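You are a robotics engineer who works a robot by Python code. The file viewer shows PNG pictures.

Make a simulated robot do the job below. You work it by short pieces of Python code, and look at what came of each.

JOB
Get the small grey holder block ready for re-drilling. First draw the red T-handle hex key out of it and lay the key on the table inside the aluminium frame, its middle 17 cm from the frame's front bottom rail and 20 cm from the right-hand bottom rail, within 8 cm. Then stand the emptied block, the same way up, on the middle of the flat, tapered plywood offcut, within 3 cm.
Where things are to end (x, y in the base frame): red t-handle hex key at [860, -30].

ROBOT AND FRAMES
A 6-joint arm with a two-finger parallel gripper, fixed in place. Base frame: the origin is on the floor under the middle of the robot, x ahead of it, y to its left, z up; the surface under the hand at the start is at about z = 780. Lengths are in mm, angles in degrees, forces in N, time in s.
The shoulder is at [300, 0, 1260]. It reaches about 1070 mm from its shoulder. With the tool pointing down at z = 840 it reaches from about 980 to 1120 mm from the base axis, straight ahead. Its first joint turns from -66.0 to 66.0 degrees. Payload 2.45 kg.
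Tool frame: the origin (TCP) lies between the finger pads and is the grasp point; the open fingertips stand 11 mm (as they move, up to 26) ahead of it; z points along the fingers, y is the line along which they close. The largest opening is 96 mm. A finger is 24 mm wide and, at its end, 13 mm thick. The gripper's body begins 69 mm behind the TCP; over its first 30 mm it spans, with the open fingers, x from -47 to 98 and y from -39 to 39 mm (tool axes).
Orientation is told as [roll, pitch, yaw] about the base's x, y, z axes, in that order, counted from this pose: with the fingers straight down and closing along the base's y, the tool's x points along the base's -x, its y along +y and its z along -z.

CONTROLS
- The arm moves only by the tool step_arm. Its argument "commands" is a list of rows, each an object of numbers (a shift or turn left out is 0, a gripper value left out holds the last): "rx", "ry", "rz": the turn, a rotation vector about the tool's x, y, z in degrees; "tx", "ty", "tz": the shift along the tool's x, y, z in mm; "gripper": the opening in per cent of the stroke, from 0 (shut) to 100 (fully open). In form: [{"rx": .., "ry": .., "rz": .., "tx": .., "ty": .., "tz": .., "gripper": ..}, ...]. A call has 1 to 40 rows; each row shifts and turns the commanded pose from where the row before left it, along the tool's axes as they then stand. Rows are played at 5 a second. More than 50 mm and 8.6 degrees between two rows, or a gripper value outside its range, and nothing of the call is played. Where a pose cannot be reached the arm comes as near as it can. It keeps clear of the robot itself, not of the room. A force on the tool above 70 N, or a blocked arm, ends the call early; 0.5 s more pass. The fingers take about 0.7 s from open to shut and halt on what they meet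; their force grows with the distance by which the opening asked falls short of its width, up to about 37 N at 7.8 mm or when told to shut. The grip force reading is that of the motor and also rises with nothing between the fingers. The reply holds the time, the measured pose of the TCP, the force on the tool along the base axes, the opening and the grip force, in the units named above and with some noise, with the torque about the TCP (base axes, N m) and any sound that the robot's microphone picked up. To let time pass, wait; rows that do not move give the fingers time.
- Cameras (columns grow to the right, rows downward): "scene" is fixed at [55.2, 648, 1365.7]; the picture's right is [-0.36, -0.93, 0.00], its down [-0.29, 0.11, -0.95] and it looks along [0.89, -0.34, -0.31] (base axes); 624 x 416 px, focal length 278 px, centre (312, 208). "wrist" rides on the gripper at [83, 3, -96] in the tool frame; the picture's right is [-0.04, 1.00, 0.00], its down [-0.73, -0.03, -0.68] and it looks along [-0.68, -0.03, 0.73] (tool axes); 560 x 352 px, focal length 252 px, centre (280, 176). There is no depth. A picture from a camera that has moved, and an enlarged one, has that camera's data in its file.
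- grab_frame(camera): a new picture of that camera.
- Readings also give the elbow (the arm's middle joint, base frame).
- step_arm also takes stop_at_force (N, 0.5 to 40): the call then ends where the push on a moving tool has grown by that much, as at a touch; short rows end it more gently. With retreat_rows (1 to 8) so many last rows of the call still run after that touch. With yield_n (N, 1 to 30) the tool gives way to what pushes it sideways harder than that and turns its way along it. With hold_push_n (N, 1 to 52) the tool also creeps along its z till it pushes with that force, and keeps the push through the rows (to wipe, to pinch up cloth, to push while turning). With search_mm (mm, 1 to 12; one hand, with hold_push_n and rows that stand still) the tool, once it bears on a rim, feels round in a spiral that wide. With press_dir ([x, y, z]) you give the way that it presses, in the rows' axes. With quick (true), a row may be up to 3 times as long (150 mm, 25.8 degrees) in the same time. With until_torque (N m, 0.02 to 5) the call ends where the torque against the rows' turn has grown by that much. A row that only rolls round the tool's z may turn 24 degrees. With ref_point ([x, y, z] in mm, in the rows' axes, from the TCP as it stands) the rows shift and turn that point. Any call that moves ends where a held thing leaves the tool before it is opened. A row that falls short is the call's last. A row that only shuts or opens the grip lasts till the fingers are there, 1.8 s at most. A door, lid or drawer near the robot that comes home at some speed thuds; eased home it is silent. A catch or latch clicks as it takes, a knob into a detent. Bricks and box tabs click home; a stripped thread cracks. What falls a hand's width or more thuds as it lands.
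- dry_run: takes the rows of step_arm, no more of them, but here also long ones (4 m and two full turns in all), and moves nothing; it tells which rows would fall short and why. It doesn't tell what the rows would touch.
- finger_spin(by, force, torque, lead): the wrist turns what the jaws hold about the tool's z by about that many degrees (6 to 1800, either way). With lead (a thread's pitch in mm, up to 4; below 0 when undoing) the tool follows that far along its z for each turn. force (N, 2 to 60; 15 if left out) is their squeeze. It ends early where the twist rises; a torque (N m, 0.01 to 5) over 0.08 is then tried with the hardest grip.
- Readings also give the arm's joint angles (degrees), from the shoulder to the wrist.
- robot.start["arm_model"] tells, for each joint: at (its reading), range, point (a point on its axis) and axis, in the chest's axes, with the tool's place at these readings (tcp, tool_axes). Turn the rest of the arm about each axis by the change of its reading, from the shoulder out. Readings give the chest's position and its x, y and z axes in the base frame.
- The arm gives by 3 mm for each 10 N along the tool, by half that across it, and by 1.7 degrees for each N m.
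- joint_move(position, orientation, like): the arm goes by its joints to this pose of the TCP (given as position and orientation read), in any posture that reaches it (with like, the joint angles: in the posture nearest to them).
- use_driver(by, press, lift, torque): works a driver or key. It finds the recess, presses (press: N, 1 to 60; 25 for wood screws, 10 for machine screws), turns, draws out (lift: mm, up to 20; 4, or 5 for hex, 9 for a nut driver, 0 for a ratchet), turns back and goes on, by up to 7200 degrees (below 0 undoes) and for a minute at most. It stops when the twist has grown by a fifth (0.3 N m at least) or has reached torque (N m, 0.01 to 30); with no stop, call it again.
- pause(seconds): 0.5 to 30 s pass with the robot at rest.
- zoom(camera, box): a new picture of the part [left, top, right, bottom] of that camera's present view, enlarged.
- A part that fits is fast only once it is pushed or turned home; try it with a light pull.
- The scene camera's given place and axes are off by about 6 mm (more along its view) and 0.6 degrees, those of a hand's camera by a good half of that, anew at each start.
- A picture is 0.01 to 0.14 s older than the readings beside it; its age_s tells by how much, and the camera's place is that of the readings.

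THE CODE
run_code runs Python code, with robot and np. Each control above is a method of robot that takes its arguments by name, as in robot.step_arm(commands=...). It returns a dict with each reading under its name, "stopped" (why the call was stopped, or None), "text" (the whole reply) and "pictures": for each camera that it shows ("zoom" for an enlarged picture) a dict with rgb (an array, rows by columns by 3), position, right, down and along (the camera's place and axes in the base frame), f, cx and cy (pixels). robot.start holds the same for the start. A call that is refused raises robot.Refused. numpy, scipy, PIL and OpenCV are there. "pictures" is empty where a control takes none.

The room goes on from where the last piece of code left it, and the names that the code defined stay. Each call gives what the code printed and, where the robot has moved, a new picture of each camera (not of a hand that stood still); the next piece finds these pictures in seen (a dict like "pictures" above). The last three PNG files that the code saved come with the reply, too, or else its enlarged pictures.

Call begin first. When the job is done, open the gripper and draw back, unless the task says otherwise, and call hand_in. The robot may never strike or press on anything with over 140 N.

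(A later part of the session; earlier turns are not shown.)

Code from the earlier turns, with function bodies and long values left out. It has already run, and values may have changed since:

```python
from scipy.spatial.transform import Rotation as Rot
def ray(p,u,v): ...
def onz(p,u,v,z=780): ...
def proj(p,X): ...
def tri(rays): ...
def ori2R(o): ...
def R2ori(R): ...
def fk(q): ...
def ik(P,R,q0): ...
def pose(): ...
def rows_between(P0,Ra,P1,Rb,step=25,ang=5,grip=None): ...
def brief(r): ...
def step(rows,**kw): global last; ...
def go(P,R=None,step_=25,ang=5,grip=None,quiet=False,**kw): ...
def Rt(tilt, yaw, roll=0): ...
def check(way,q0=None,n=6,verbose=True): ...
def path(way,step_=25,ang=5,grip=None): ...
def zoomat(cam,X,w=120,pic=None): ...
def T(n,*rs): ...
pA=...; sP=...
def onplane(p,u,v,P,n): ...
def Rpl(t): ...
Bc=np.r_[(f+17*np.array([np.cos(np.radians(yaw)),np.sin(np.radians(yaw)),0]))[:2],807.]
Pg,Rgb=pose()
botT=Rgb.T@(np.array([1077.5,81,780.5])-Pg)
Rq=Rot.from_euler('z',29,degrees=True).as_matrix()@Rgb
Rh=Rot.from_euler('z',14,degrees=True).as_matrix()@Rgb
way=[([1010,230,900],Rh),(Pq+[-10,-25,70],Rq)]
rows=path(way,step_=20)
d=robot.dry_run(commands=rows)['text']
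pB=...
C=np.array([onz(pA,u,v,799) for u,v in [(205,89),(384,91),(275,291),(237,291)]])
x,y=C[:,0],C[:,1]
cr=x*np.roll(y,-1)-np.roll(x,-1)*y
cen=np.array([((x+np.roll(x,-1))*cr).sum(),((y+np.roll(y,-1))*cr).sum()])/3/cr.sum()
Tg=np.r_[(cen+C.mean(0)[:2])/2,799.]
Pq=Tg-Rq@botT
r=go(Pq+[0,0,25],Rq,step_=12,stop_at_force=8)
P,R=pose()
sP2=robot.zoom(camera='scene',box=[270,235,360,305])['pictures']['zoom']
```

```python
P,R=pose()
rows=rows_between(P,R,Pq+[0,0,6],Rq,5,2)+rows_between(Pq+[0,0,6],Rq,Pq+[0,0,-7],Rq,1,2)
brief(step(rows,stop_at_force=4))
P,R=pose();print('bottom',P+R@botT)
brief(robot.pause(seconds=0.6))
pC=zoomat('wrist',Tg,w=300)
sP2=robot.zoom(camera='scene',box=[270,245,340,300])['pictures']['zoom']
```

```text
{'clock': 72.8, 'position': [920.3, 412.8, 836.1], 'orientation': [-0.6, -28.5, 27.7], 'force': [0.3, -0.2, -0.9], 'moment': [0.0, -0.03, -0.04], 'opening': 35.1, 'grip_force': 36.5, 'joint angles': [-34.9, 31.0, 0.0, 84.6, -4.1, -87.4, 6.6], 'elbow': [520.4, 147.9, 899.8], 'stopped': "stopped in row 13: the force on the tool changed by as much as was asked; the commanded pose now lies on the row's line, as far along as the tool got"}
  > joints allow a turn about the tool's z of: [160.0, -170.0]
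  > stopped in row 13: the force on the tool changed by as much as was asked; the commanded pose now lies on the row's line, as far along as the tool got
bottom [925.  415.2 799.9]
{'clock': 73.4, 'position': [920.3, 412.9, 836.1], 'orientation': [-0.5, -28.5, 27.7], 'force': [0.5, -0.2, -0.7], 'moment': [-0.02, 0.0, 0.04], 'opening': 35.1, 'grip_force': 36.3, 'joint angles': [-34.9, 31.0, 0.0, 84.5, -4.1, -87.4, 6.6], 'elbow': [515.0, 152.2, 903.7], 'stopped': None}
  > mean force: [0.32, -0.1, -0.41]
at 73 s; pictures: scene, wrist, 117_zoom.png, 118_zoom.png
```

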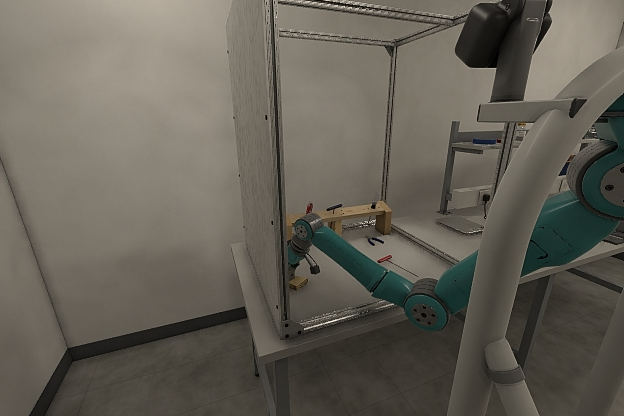

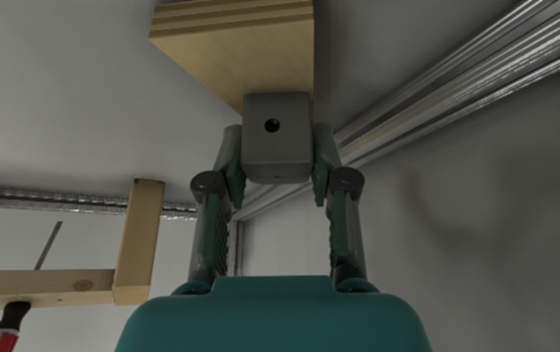

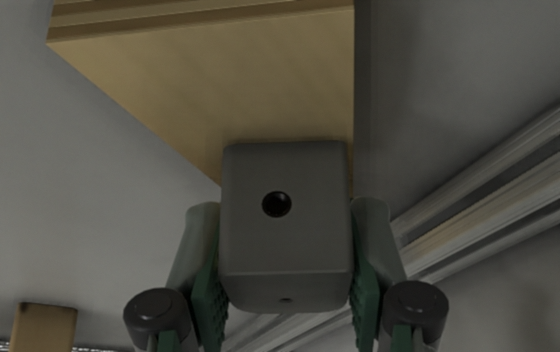

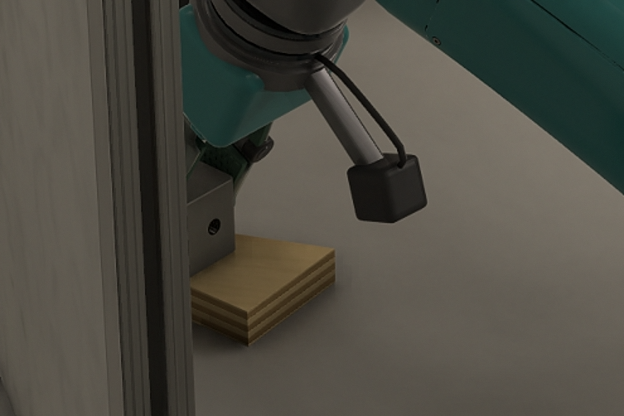

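```python
P,R=pose()
for n,u,v in [('blkFL',346,141),('blkFR',224,143),('plyL',354,6),('plyR',46,43),('plyL2',353,190),('plyR2',218,184)]: print(n,onz(pC,u,v,799.5))
up=R.T@np.array([0,0,1.])
def row(v): return dict(tx=float(v[0]),ty=float(v[1]),tz=float(v[2]))
step([row(up*3),row(up*3),dict(ty=-2.7),dict(ty=-2.7),dict()])
brief(step([row(-up*0.8)]*14,stop_at_force=4))
P,R=pose();print('bottom',P+R@botT)
brief(robot.pause(seconds=0.6))
pC=zoomat('wrist',Tg,w=300)
```

```text
blkFL [902.7 422.7 799.5]
blkFR [917.5 392.5 799.5]
plyL [867.1 402.6 799.5]
plyR [901.5 348.8 799.5]
plyL2 [923.1 438.  799.5]
plyR2 [938.  397.1 799.5]
{'clock': 77.2, 'position': [925.2, 409.7, 837.3], 'orientation': [-0.6, -28.5, 27.7], 'force': [0.7, -0.2, -0.4], 'moment': [0.01, 0.02, 0.01], 'opening': 35.1, 'grip_force': 36.4, 'joint angles': [-34.4, 31.2, 0.0, 84.3, -3.9, -87.2, 6.1], 'elbow': [521.1, 147.5, 900.1], 'stopped': "stopped in row 11: the force on the tool changed by as much as was asked; the commanded pose now lies on the row's line, as far along as the tool got"}
  > joints allow a turn about the tool's z of: [160.0, -170.0]
  > stopped in row 11: the force on the tool changed by as much as was asked; the commanded pose now lies on the row's line, as far along as the tool got
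bottom [929.9 412.1 801.1]
{'clock': 77.8, 'position': [925.2, 409.8, 837.3], 'orientation': [-0.5, -28.5, 27.7], 'force': [0.0, 0.3, -1.8], 'moment': [-0.01, -0.02, 0.0], 'opening': 35.1, 'grip_force': 36.0, 'joint angles': [-34.4, 31.2, 0.0, 84.3, -3.9, -87.2, 6.1], 'elbow': [521.1, 147.5, 900.1], 'stopped': None}
  > mean force: [0.05, -0.01, -1.05]
at 78 s; pictures: scene, wrist, 124_zoom.png
```

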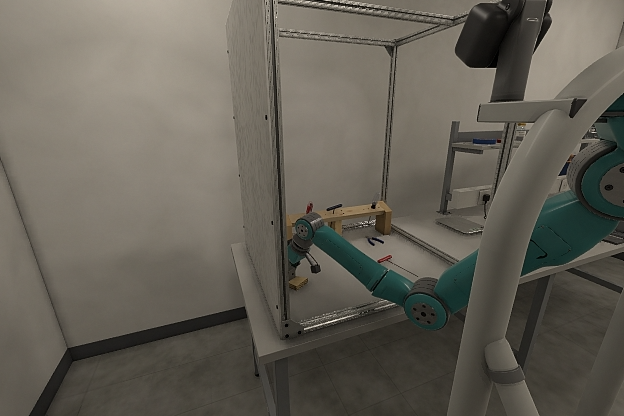

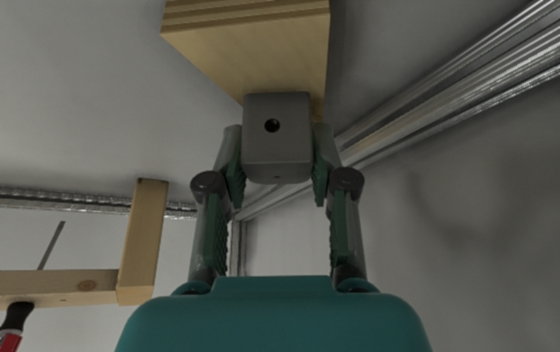

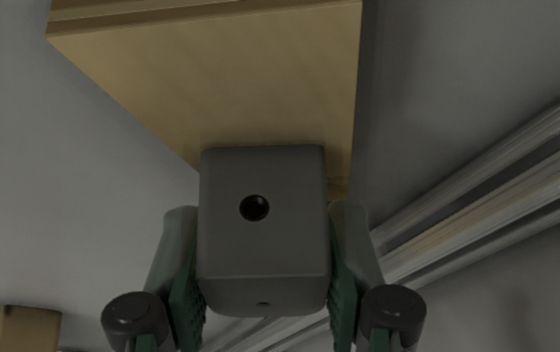

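```python
r=step([row(-up*0.6),row(-up*0.6),dict(),dict(),dict()]);brief(r)
r=step([dict(gripper=30),dict(gripper=36),dict(gripper=41),dict(gripper=47),dict(gripper=54),dict(gripper=62),dict(),dict()]);brief(r)
pC=zoomat('wrist',Tg,w=300)
if r['opening']>50:
    brief(step([dict(tz=-10)]*7,stop_at_force=6))
    pD=zoomat('wrist',Tg,w=300)
```

```text
{'clock': 78.9, 'position': [922.6, 409.2, 835.6], 'orientation': [-0.5, -28.5, 27.6], 'force': [1.1, 0.4, 1.2], 'moment': [0.04, 0.0, -0.01], 'opening': 35.1, 'grip_force': 35.9, 'joint angles': [-34.5, 31.1, 0.0, 84.5, -3.9, -87.2, 6.2], 'elbow': [518.0, 150.5, 900.7], 'stopped': None}
  > mean force: [0.5, -0.48, 1.42]
  > joints allow a turn about the tool's z of: [160.0, -170.0]
{'clock': 81.9, 'position': [922.4, 409.5, 835.0], 'orientation': [-0.2, -28.5, 27.5], 'force': [1.0, 0.9, 0.9], 'moment': [0.0, 0.01, 0.02], 'opening': 59.2, 'grip_force': 0.0, 'joint angles': [-34.4, 30.9, 0.0, 84.5, -3.6, -87.0, 6.3], 'elbow': [519.3, 150.5, 897.1], 'stopped': None}
  > mean force: [0.28, 0.09, 0.25]
  > joints allow a turn about the tool's z of: [160.0, -170.0]
{'clock': 85.1, 'position': [893.2, 393.7, 895.7], 'orientation': [-0.2, -28.5, 27.5], 'force': [-0.6, -0.2, 0.0], 'moment': [-0.03, -0.01, -0.01], 'opening': 59.2, 'grip_force': 0.1, 'joint angles': [-34.8, 30.4, 0.0, 95.3, -3.8, -97.2, 6.0], 'elbow': [515.9, 148.5, 896.3], 'stopped': None}
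  > joints allow a turn about the tool's z of: [160.0, -170.0]
at 85 s; pictures: scene, wrist, 129_zoom.png, 132_zoom.png
```

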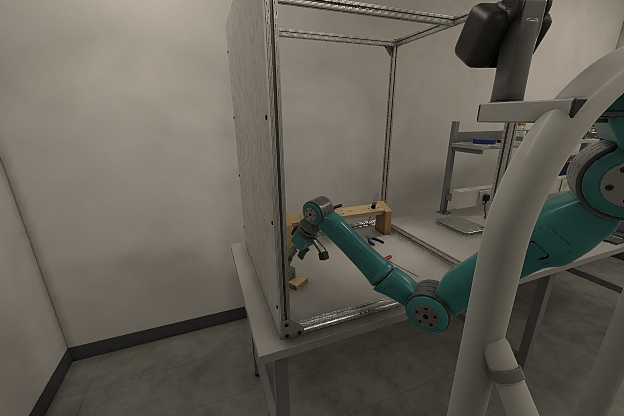

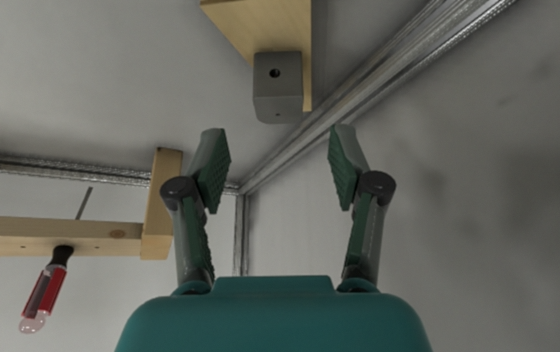

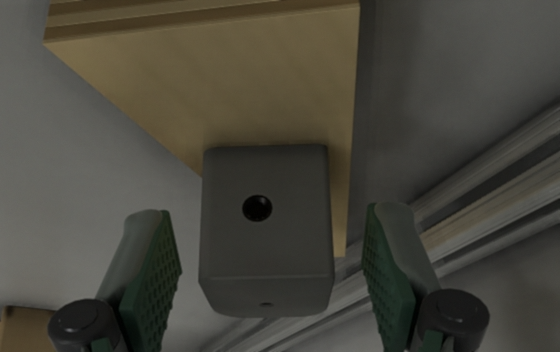

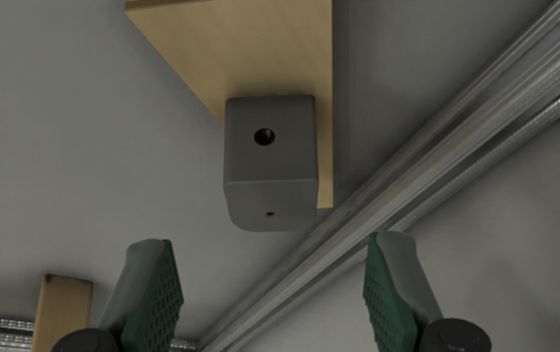

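```python
way=[([910,290,935],Rt(24,35))]
rows=path(way,step_=18);d=robot.dry_run(commands=rows)['text'];print(d)
if 'every row' in d:
    brief(step(rows+[dict(gripper=100),dict(),dict()]))
    pE=zoomat('wrist',[926,413,805],w=240)
    way=[([980,120,1000],Rt(32,10))]
    rows=path(way,step_=20);d=robot.dry_run(commands=rows)['text'];print(d)
    if 'every row' in d: brief(step(rows))
    robot.pause(seconds=2)
    sZ=robot.zoom(camera='scene',box=[270,190,440,310])['pictures']['zoom']
    z2b=robot.zoom(camera='scene',box=[300,190,380,260])['pictures']['zoom']
```

```text
every row is in reach
{'clock': 87.8, 'position': [909.3, 289.3, 934.8], 'orientation': [-0.1, -24.0, 34.7], 'force': [-1.0, 0.4, -1.0], 'moment': [0.01, -0.02, 0.0], 'opening': 96.2, 'grip_force': 0.1, 'joint angles': [-24.0, 31.2, 0.0, 101.7, 4.5, -109.1, -8.4], 'elbow': [542.0, 106.4, 899.5], 'stopped': None}
  > mean force: [-0.29, 0.07, 0.31]
  > joints allow a turn about the tool's z of: [180.0, -160.0]
every row is in reach
{'clock': 90.3, 'position': [981.3, 121.0, 1001.2], 'orientation': [-0.1, -32.1, 10.3], 'force': [0.3, -0.5, 0.8], 'moment': [-0.01, 0.02, 0.03], 'opening': 96.2, 'grip_force': 0.2, 'joint angles': [-10.1, 34.4, 0.0, 105.5, 0.0, -107.6, -0.2], 'elbow': [581.2, 50.0, 916.9], 'stopped': None}
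  > joints allow a turn about the tool's z of: [170.0, -170.0]
at 92 s; pictures: scene, wrist, 137_zoom.png, 141_zoom.png, 142_zoom.png
```

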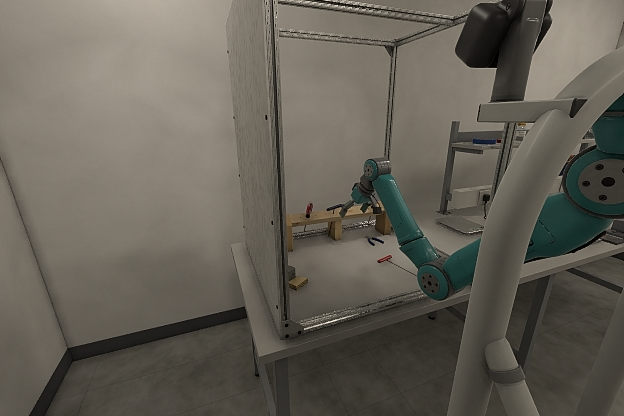

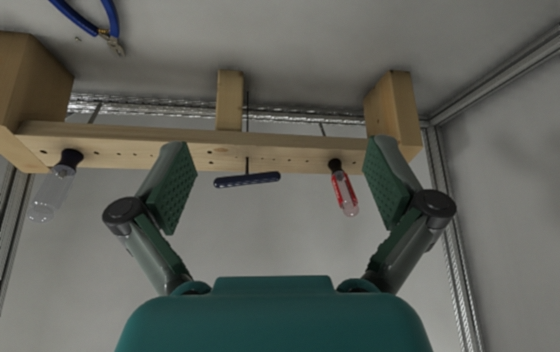

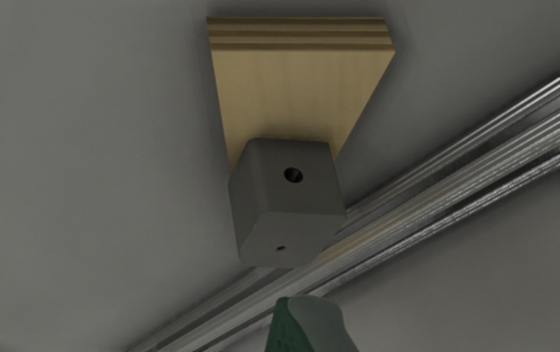

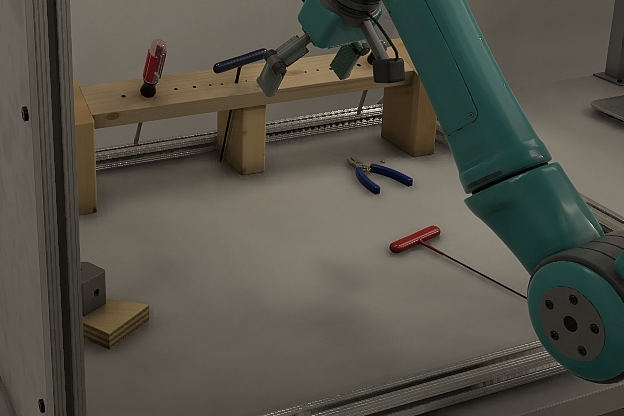

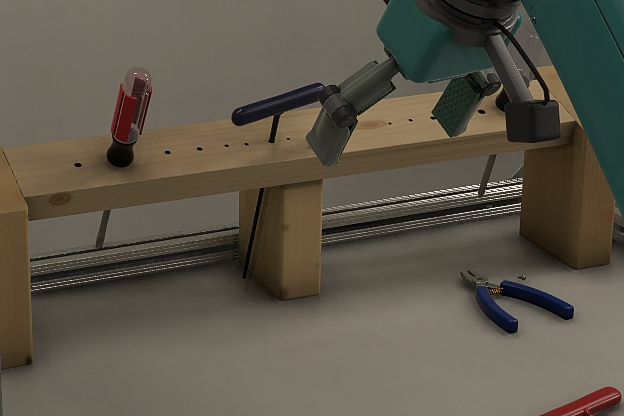

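```python
a=onz(pE,250,138,799.5);b=onz(pE,329,142,799.5);dv=(b-a)/np.linalg.norm(b-a);c=(a+b)/2+17.5*np.array([dv[1],-dv[0],0])
print('block centre',c,'offcut centroid',cen,'mid',C.mean(0),'corners now',onz(pE,212,49,799),onz(pE,396,50,799))
h=onz(sZ,415,239,787);sl_=onz(sZ,441,253,784);print('key handle',h,'middle',h+(onz(sZ,525,297,781)-h)/np.linalg.norm(onz(sZ,525,297,781)-h)*72)
```

```text
block centre [928.8 412.4 799.5] offcut centroid [922.9 410.6] mid [930.5 417.7 799. ] corners now [901.5 347.7 799. ] [867.4 403.1 799. ]
key handle [937.6 -22.7 787. ] middle [868.6 -42.9 784.2]
at 92 s; pictures: none, as the robot has not moved
```

Request:
hand_in()

```text
Handed in.
```

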